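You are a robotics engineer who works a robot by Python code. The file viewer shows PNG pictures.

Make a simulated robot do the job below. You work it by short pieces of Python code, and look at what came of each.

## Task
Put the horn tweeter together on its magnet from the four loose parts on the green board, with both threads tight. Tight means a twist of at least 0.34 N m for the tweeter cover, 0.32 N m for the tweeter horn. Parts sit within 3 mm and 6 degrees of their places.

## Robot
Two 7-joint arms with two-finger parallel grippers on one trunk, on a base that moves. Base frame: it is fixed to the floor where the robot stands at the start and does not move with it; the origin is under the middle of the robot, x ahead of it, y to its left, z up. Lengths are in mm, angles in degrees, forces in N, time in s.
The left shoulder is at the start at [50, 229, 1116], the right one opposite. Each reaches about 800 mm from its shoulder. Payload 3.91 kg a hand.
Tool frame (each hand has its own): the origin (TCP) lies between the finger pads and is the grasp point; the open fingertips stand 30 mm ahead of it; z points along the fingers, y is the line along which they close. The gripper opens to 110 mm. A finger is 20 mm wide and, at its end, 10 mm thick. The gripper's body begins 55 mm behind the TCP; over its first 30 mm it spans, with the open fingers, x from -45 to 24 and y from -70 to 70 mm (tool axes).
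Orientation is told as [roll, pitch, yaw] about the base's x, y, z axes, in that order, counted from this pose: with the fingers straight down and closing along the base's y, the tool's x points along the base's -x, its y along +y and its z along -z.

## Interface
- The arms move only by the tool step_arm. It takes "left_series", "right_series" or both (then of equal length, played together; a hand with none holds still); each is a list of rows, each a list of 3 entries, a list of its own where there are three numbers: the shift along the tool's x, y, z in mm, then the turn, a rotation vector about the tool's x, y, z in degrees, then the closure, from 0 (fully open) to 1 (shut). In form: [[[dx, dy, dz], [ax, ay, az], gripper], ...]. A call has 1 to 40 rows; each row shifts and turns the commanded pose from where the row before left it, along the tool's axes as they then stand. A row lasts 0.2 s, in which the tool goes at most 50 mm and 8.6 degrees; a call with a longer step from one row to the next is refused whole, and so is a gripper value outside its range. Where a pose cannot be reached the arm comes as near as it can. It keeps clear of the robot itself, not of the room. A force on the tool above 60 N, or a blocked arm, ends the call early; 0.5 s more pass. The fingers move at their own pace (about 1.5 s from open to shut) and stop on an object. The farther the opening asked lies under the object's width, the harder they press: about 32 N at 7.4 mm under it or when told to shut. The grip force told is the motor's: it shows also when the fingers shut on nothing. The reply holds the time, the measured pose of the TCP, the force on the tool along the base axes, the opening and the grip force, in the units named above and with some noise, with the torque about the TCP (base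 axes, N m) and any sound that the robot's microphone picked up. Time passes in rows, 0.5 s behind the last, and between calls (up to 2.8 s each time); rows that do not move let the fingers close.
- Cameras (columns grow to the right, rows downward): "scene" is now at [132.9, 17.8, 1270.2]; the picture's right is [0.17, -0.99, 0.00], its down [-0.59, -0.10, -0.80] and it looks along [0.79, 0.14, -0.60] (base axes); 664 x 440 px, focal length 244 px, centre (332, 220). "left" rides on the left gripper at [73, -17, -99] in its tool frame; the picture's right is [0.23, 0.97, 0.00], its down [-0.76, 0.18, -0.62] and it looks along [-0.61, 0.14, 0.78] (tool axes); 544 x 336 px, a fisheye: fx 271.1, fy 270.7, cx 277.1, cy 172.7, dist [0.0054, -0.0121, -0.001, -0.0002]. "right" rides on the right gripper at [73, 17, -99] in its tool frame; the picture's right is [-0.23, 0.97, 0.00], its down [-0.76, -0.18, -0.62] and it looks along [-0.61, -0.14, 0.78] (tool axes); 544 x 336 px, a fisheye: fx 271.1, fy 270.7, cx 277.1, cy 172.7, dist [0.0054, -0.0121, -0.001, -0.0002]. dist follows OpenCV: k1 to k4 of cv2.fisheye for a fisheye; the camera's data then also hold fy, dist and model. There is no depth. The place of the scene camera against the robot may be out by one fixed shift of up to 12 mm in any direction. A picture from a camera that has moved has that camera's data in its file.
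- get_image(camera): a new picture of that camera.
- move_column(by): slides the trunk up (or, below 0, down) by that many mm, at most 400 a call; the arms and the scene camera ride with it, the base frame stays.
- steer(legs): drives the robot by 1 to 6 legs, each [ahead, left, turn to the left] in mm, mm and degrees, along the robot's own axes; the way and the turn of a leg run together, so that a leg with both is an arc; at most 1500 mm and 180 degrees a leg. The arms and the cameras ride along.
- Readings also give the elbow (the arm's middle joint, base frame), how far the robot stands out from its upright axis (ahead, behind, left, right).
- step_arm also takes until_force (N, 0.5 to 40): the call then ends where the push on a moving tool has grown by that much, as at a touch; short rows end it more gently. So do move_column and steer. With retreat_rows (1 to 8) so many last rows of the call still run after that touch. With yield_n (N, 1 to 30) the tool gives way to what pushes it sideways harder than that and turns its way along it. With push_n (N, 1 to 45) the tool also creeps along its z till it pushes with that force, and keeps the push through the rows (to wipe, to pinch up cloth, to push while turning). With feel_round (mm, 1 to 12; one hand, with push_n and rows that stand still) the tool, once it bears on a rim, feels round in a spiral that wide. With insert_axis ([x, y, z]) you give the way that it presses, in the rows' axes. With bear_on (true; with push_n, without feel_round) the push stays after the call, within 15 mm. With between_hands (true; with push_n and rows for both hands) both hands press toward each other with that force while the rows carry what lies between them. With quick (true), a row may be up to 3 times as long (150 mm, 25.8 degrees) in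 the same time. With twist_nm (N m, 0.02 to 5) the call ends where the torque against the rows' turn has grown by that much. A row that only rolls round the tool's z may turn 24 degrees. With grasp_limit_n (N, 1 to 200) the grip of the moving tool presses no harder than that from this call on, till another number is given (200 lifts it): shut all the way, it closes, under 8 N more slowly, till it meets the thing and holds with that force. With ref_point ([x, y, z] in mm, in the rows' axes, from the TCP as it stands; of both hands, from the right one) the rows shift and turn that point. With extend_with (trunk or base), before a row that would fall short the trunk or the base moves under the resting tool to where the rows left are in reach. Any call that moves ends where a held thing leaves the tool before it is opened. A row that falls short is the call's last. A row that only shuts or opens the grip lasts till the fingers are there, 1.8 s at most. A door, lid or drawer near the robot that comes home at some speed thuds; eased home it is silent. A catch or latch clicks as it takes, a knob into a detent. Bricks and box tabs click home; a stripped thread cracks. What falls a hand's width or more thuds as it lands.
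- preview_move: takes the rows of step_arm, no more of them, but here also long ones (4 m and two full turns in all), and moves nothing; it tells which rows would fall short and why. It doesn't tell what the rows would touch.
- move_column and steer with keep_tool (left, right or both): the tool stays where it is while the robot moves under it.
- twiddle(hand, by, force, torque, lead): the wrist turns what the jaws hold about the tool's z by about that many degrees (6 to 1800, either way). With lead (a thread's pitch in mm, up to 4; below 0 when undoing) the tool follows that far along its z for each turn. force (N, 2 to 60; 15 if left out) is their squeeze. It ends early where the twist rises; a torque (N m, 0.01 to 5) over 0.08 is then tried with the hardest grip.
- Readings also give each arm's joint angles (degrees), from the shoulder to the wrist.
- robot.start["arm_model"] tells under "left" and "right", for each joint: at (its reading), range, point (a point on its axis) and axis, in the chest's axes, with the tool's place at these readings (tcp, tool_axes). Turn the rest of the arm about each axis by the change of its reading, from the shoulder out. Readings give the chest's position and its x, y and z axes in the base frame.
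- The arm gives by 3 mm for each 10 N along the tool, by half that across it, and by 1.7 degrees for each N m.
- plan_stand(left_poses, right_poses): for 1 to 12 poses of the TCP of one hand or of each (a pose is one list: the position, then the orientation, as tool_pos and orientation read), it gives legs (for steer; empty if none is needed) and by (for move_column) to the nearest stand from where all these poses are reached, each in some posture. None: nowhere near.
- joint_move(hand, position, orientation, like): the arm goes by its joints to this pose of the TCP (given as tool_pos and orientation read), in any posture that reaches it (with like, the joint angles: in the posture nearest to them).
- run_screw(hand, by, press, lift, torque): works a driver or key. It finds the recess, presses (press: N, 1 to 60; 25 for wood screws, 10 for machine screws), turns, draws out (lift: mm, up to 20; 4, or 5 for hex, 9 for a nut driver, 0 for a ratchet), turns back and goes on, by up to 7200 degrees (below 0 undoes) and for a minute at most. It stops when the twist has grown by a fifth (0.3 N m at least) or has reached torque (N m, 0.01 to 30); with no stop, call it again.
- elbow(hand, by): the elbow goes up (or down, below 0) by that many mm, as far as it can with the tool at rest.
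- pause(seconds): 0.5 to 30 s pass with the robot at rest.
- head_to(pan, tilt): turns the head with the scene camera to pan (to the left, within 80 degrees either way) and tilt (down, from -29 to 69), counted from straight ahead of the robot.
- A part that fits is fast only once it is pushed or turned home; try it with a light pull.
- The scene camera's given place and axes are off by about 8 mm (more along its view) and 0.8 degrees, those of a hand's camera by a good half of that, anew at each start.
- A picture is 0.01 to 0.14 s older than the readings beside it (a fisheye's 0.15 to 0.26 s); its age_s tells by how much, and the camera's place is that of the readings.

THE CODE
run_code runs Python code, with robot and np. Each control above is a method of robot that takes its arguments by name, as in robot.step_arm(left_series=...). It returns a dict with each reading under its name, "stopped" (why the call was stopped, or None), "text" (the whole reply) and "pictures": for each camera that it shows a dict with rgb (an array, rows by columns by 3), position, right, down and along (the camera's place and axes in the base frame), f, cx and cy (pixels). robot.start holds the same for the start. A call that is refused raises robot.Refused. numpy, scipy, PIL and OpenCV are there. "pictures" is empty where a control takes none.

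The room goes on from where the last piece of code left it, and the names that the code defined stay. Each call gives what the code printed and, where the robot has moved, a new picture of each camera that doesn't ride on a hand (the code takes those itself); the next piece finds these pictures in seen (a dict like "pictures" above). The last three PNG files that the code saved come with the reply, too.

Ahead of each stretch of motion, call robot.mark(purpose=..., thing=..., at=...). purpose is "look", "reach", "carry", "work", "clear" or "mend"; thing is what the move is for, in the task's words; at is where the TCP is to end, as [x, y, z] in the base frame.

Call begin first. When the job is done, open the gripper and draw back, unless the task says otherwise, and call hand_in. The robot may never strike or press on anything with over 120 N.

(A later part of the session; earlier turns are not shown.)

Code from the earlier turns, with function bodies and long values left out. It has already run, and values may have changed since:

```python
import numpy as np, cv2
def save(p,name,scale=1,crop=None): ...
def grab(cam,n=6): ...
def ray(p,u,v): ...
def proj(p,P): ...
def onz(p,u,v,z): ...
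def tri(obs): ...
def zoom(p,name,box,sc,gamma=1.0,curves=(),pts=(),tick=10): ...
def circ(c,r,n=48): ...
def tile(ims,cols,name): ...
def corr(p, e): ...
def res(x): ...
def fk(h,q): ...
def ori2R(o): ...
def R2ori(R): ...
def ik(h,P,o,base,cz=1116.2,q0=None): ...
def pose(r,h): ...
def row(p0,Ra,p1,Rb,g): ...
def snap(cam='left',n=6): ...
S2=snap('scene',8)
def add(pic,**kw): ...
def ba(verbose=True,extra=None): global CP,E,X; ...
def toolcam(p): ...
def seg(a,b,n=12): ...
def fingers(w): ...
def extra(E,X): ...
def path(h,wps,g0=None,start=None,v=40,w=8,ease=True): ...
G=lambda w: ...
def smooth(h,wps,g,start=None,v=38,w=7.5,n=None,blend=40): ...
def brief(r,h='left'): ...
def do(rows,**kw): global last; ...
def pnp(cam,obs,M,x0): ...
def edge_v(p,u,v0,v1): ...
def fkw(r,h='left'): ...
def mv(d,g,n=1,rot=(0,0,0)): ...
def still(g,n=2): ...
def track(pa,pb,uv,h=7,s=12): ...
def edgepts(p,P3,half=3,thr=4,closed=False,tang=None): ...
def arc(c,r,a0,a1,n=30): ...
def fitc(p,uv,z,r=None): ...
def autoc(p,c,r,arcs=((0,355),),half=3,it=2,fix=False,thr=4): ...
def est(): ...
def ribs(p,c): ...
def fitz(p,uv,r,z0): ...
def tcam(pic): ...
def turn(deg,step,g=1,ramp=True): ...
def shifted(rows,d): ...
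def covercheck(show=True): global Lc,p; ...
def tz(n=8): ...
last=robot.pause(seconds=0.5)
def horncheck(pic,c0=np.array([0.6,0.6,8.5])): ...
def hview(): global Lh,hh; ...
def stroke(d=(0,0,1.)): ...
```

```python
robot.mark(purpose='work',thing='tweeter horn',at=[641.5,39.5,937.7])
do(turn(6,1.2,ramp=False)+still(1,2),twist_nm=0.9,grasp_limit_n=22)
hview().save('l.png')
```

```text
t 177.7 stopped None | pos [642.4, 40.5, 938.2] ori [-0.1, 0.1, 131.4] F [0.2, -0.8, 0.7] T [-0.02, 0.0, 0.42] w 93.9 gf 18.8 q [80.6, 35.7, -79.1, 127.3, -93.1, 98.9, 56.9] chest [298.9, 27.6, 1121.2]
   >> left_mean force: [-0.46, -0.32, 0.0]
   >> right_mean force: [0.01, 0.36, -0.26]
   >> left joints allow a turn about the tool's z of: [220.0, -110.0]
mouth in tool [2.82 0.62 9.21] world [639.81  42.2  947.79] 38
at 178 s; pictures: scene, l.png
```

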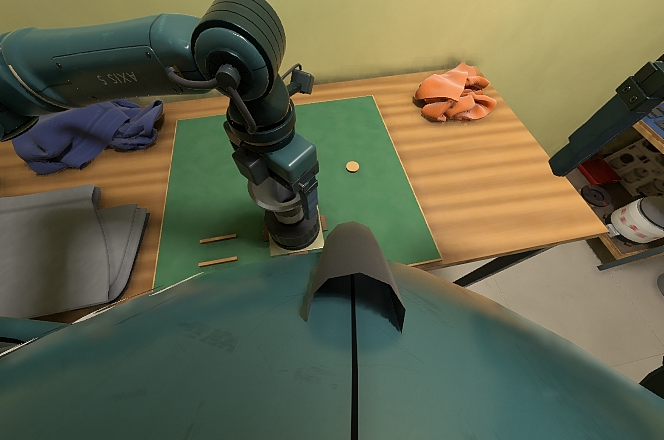

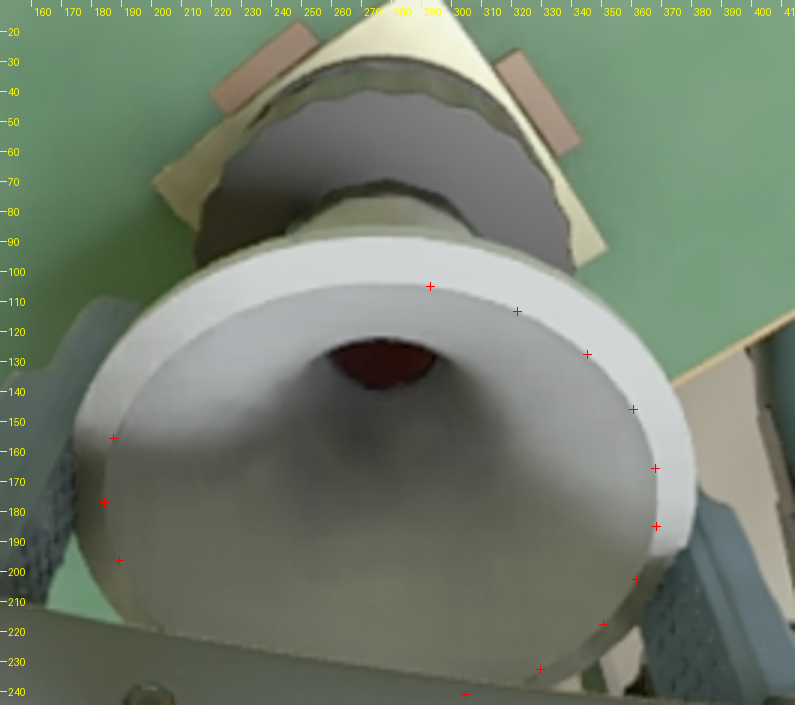

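```python
do(turn(4,1,ramp=False)+still(1,2),twist_nm=0.18)
hview().save('l.png')
```

```text
t 179.4 stopped None | pos [642.3, 40.5, 938.2] ori [-0.1, 0.1, 127.5] F [-0.2, -0.1, 0.1] T [0.02, -0.01, 0.51] w 93.9 gf 18.4 q [80.6, 35.7, -79.2, 127.3, -93.1, 98.8, 53.0] chest [298.9, 27.6, 1121.2]
   >> left_mean force: [-0.48, 0.07, -0.26]
   >> right_mean force: [-0.26, -0.09, 0.04]
   >> left joints allow a turn about the tool's z of: [220.0, -120.0]
mouth in tool [2.83 0.67 9.23] world [640.02  40.75 946.75] 41
at 179 s; pictures: scene, l.png
```

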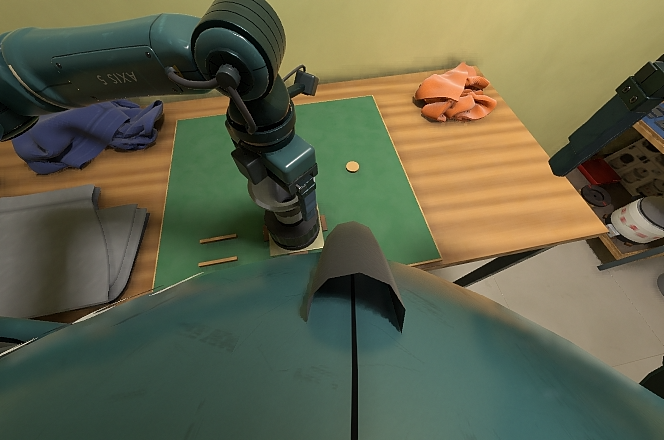

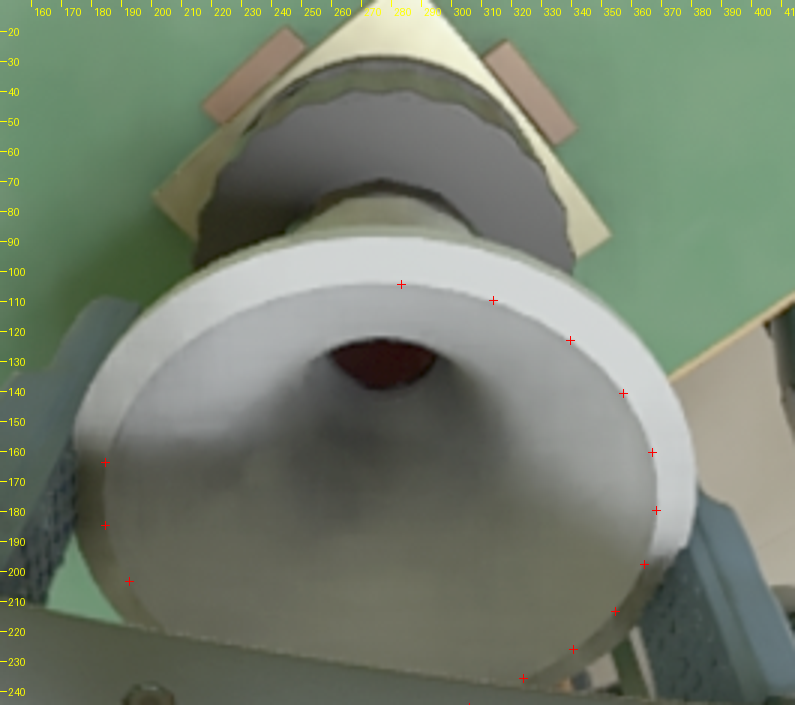

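```python
s0=pose(last,'left')
rows=still(0,1)+smooth('left',[([s0[0][0],s0[0][1],1025],[0,0,127.5]),([690,215,1060],[0,0,127.5])],0,start=s0,v=34,blend=25)
pv=robot.preview_move(left_series=rows)['text']; print(len(rows),pv)
if pv.startswith('every'):
    robot.mark(purpose='clear',thing='tweeter horn',at=[690,215,1060])
    do(rows,grasp_limit_n=200)
    S9=snap('scene',10); s=corr(S9,E[0]); L40=snap(n=6)
    cv=[circ([641,39.2,z],r) for z,r in[(947,49.3),(861.5,26.5),(850.5,48.3),(818.5,48.3)]]
    tile([zoom(s,None,(235,145,345,265),6,.65),zoom(s,None,(235,145,345,265),6,.65,curves=cv)],2,'s.png')
    tile([zoom(S2,None,(0,50,520,300),2,.8,tick=50),zoom(S9,None,(0,50,520,300),2,.8,tick=50)],1,'l.png')
```

```text
11 every row is in reach
t 182.3 stopped None | pos [691.6, 213.7, 1059.1] ori [-0.1, 0.1, 126.4] F [0.2, -0.5, 0.6] T [0.02, -0.01, 0.07] w 109.9 gf 0.1 q [96.4, 69.3, -69.4, 125.9, -72.0, 109.6, 21.5] chest [300.2, 28.3, 1121.0]
   >> left joints allow a turn about the tool's z of: [190.0, -150.0]
at 182 s; pictures: scene, s.png, l.png
```

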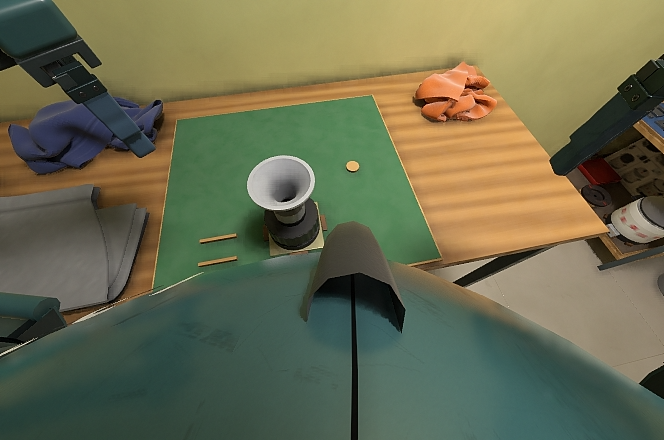

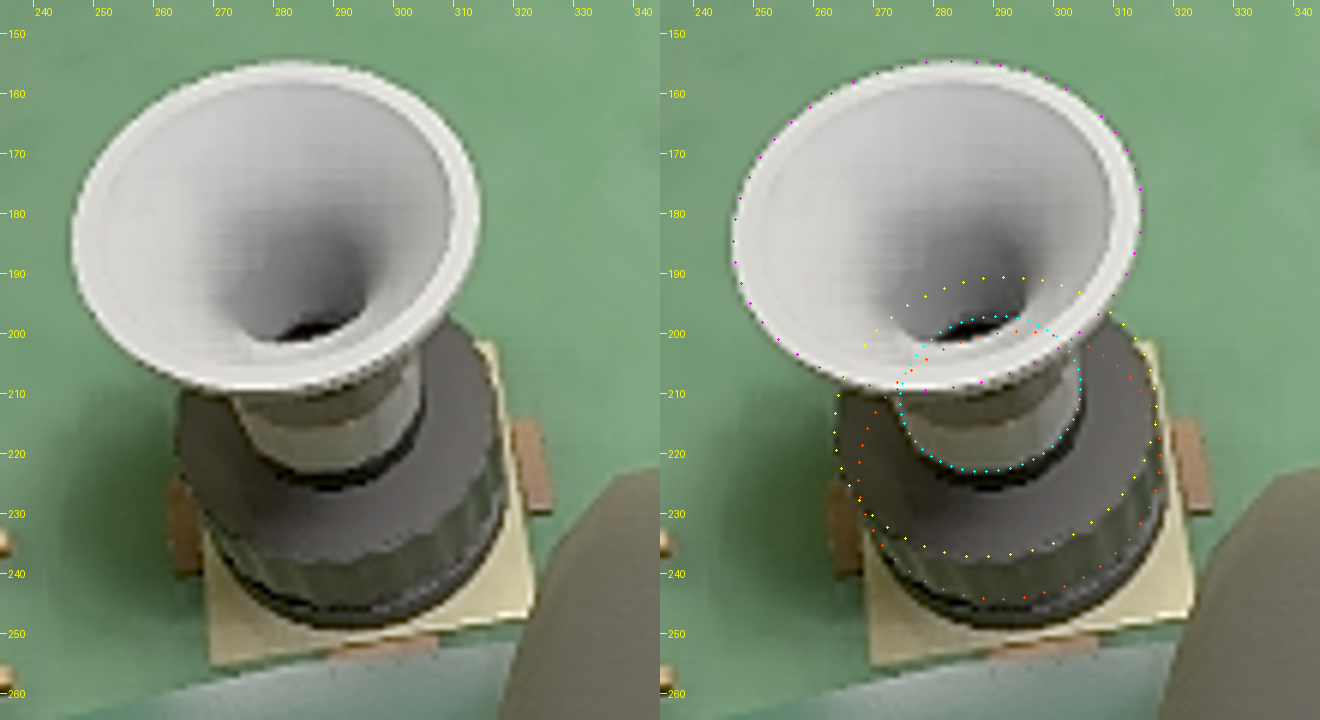

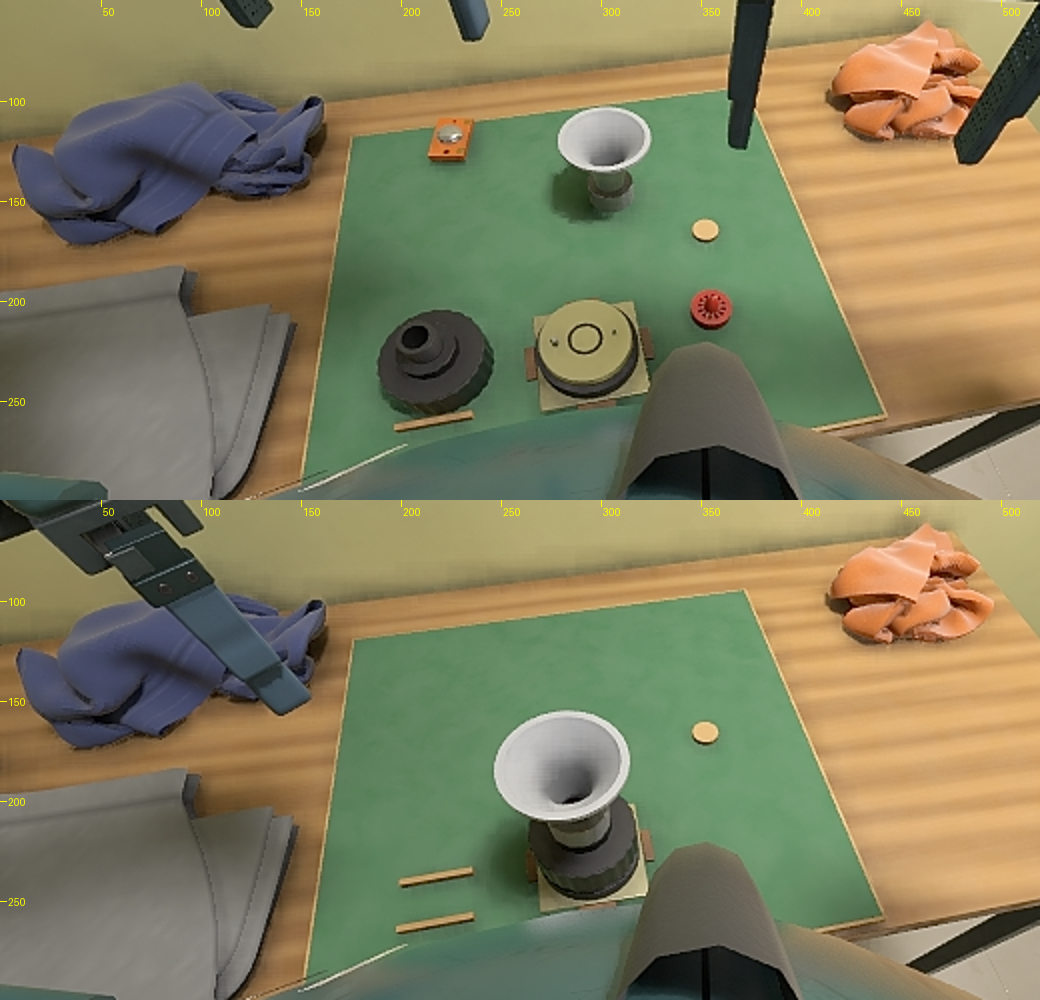

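Request:
hand_in()

```text
Handed in.
```

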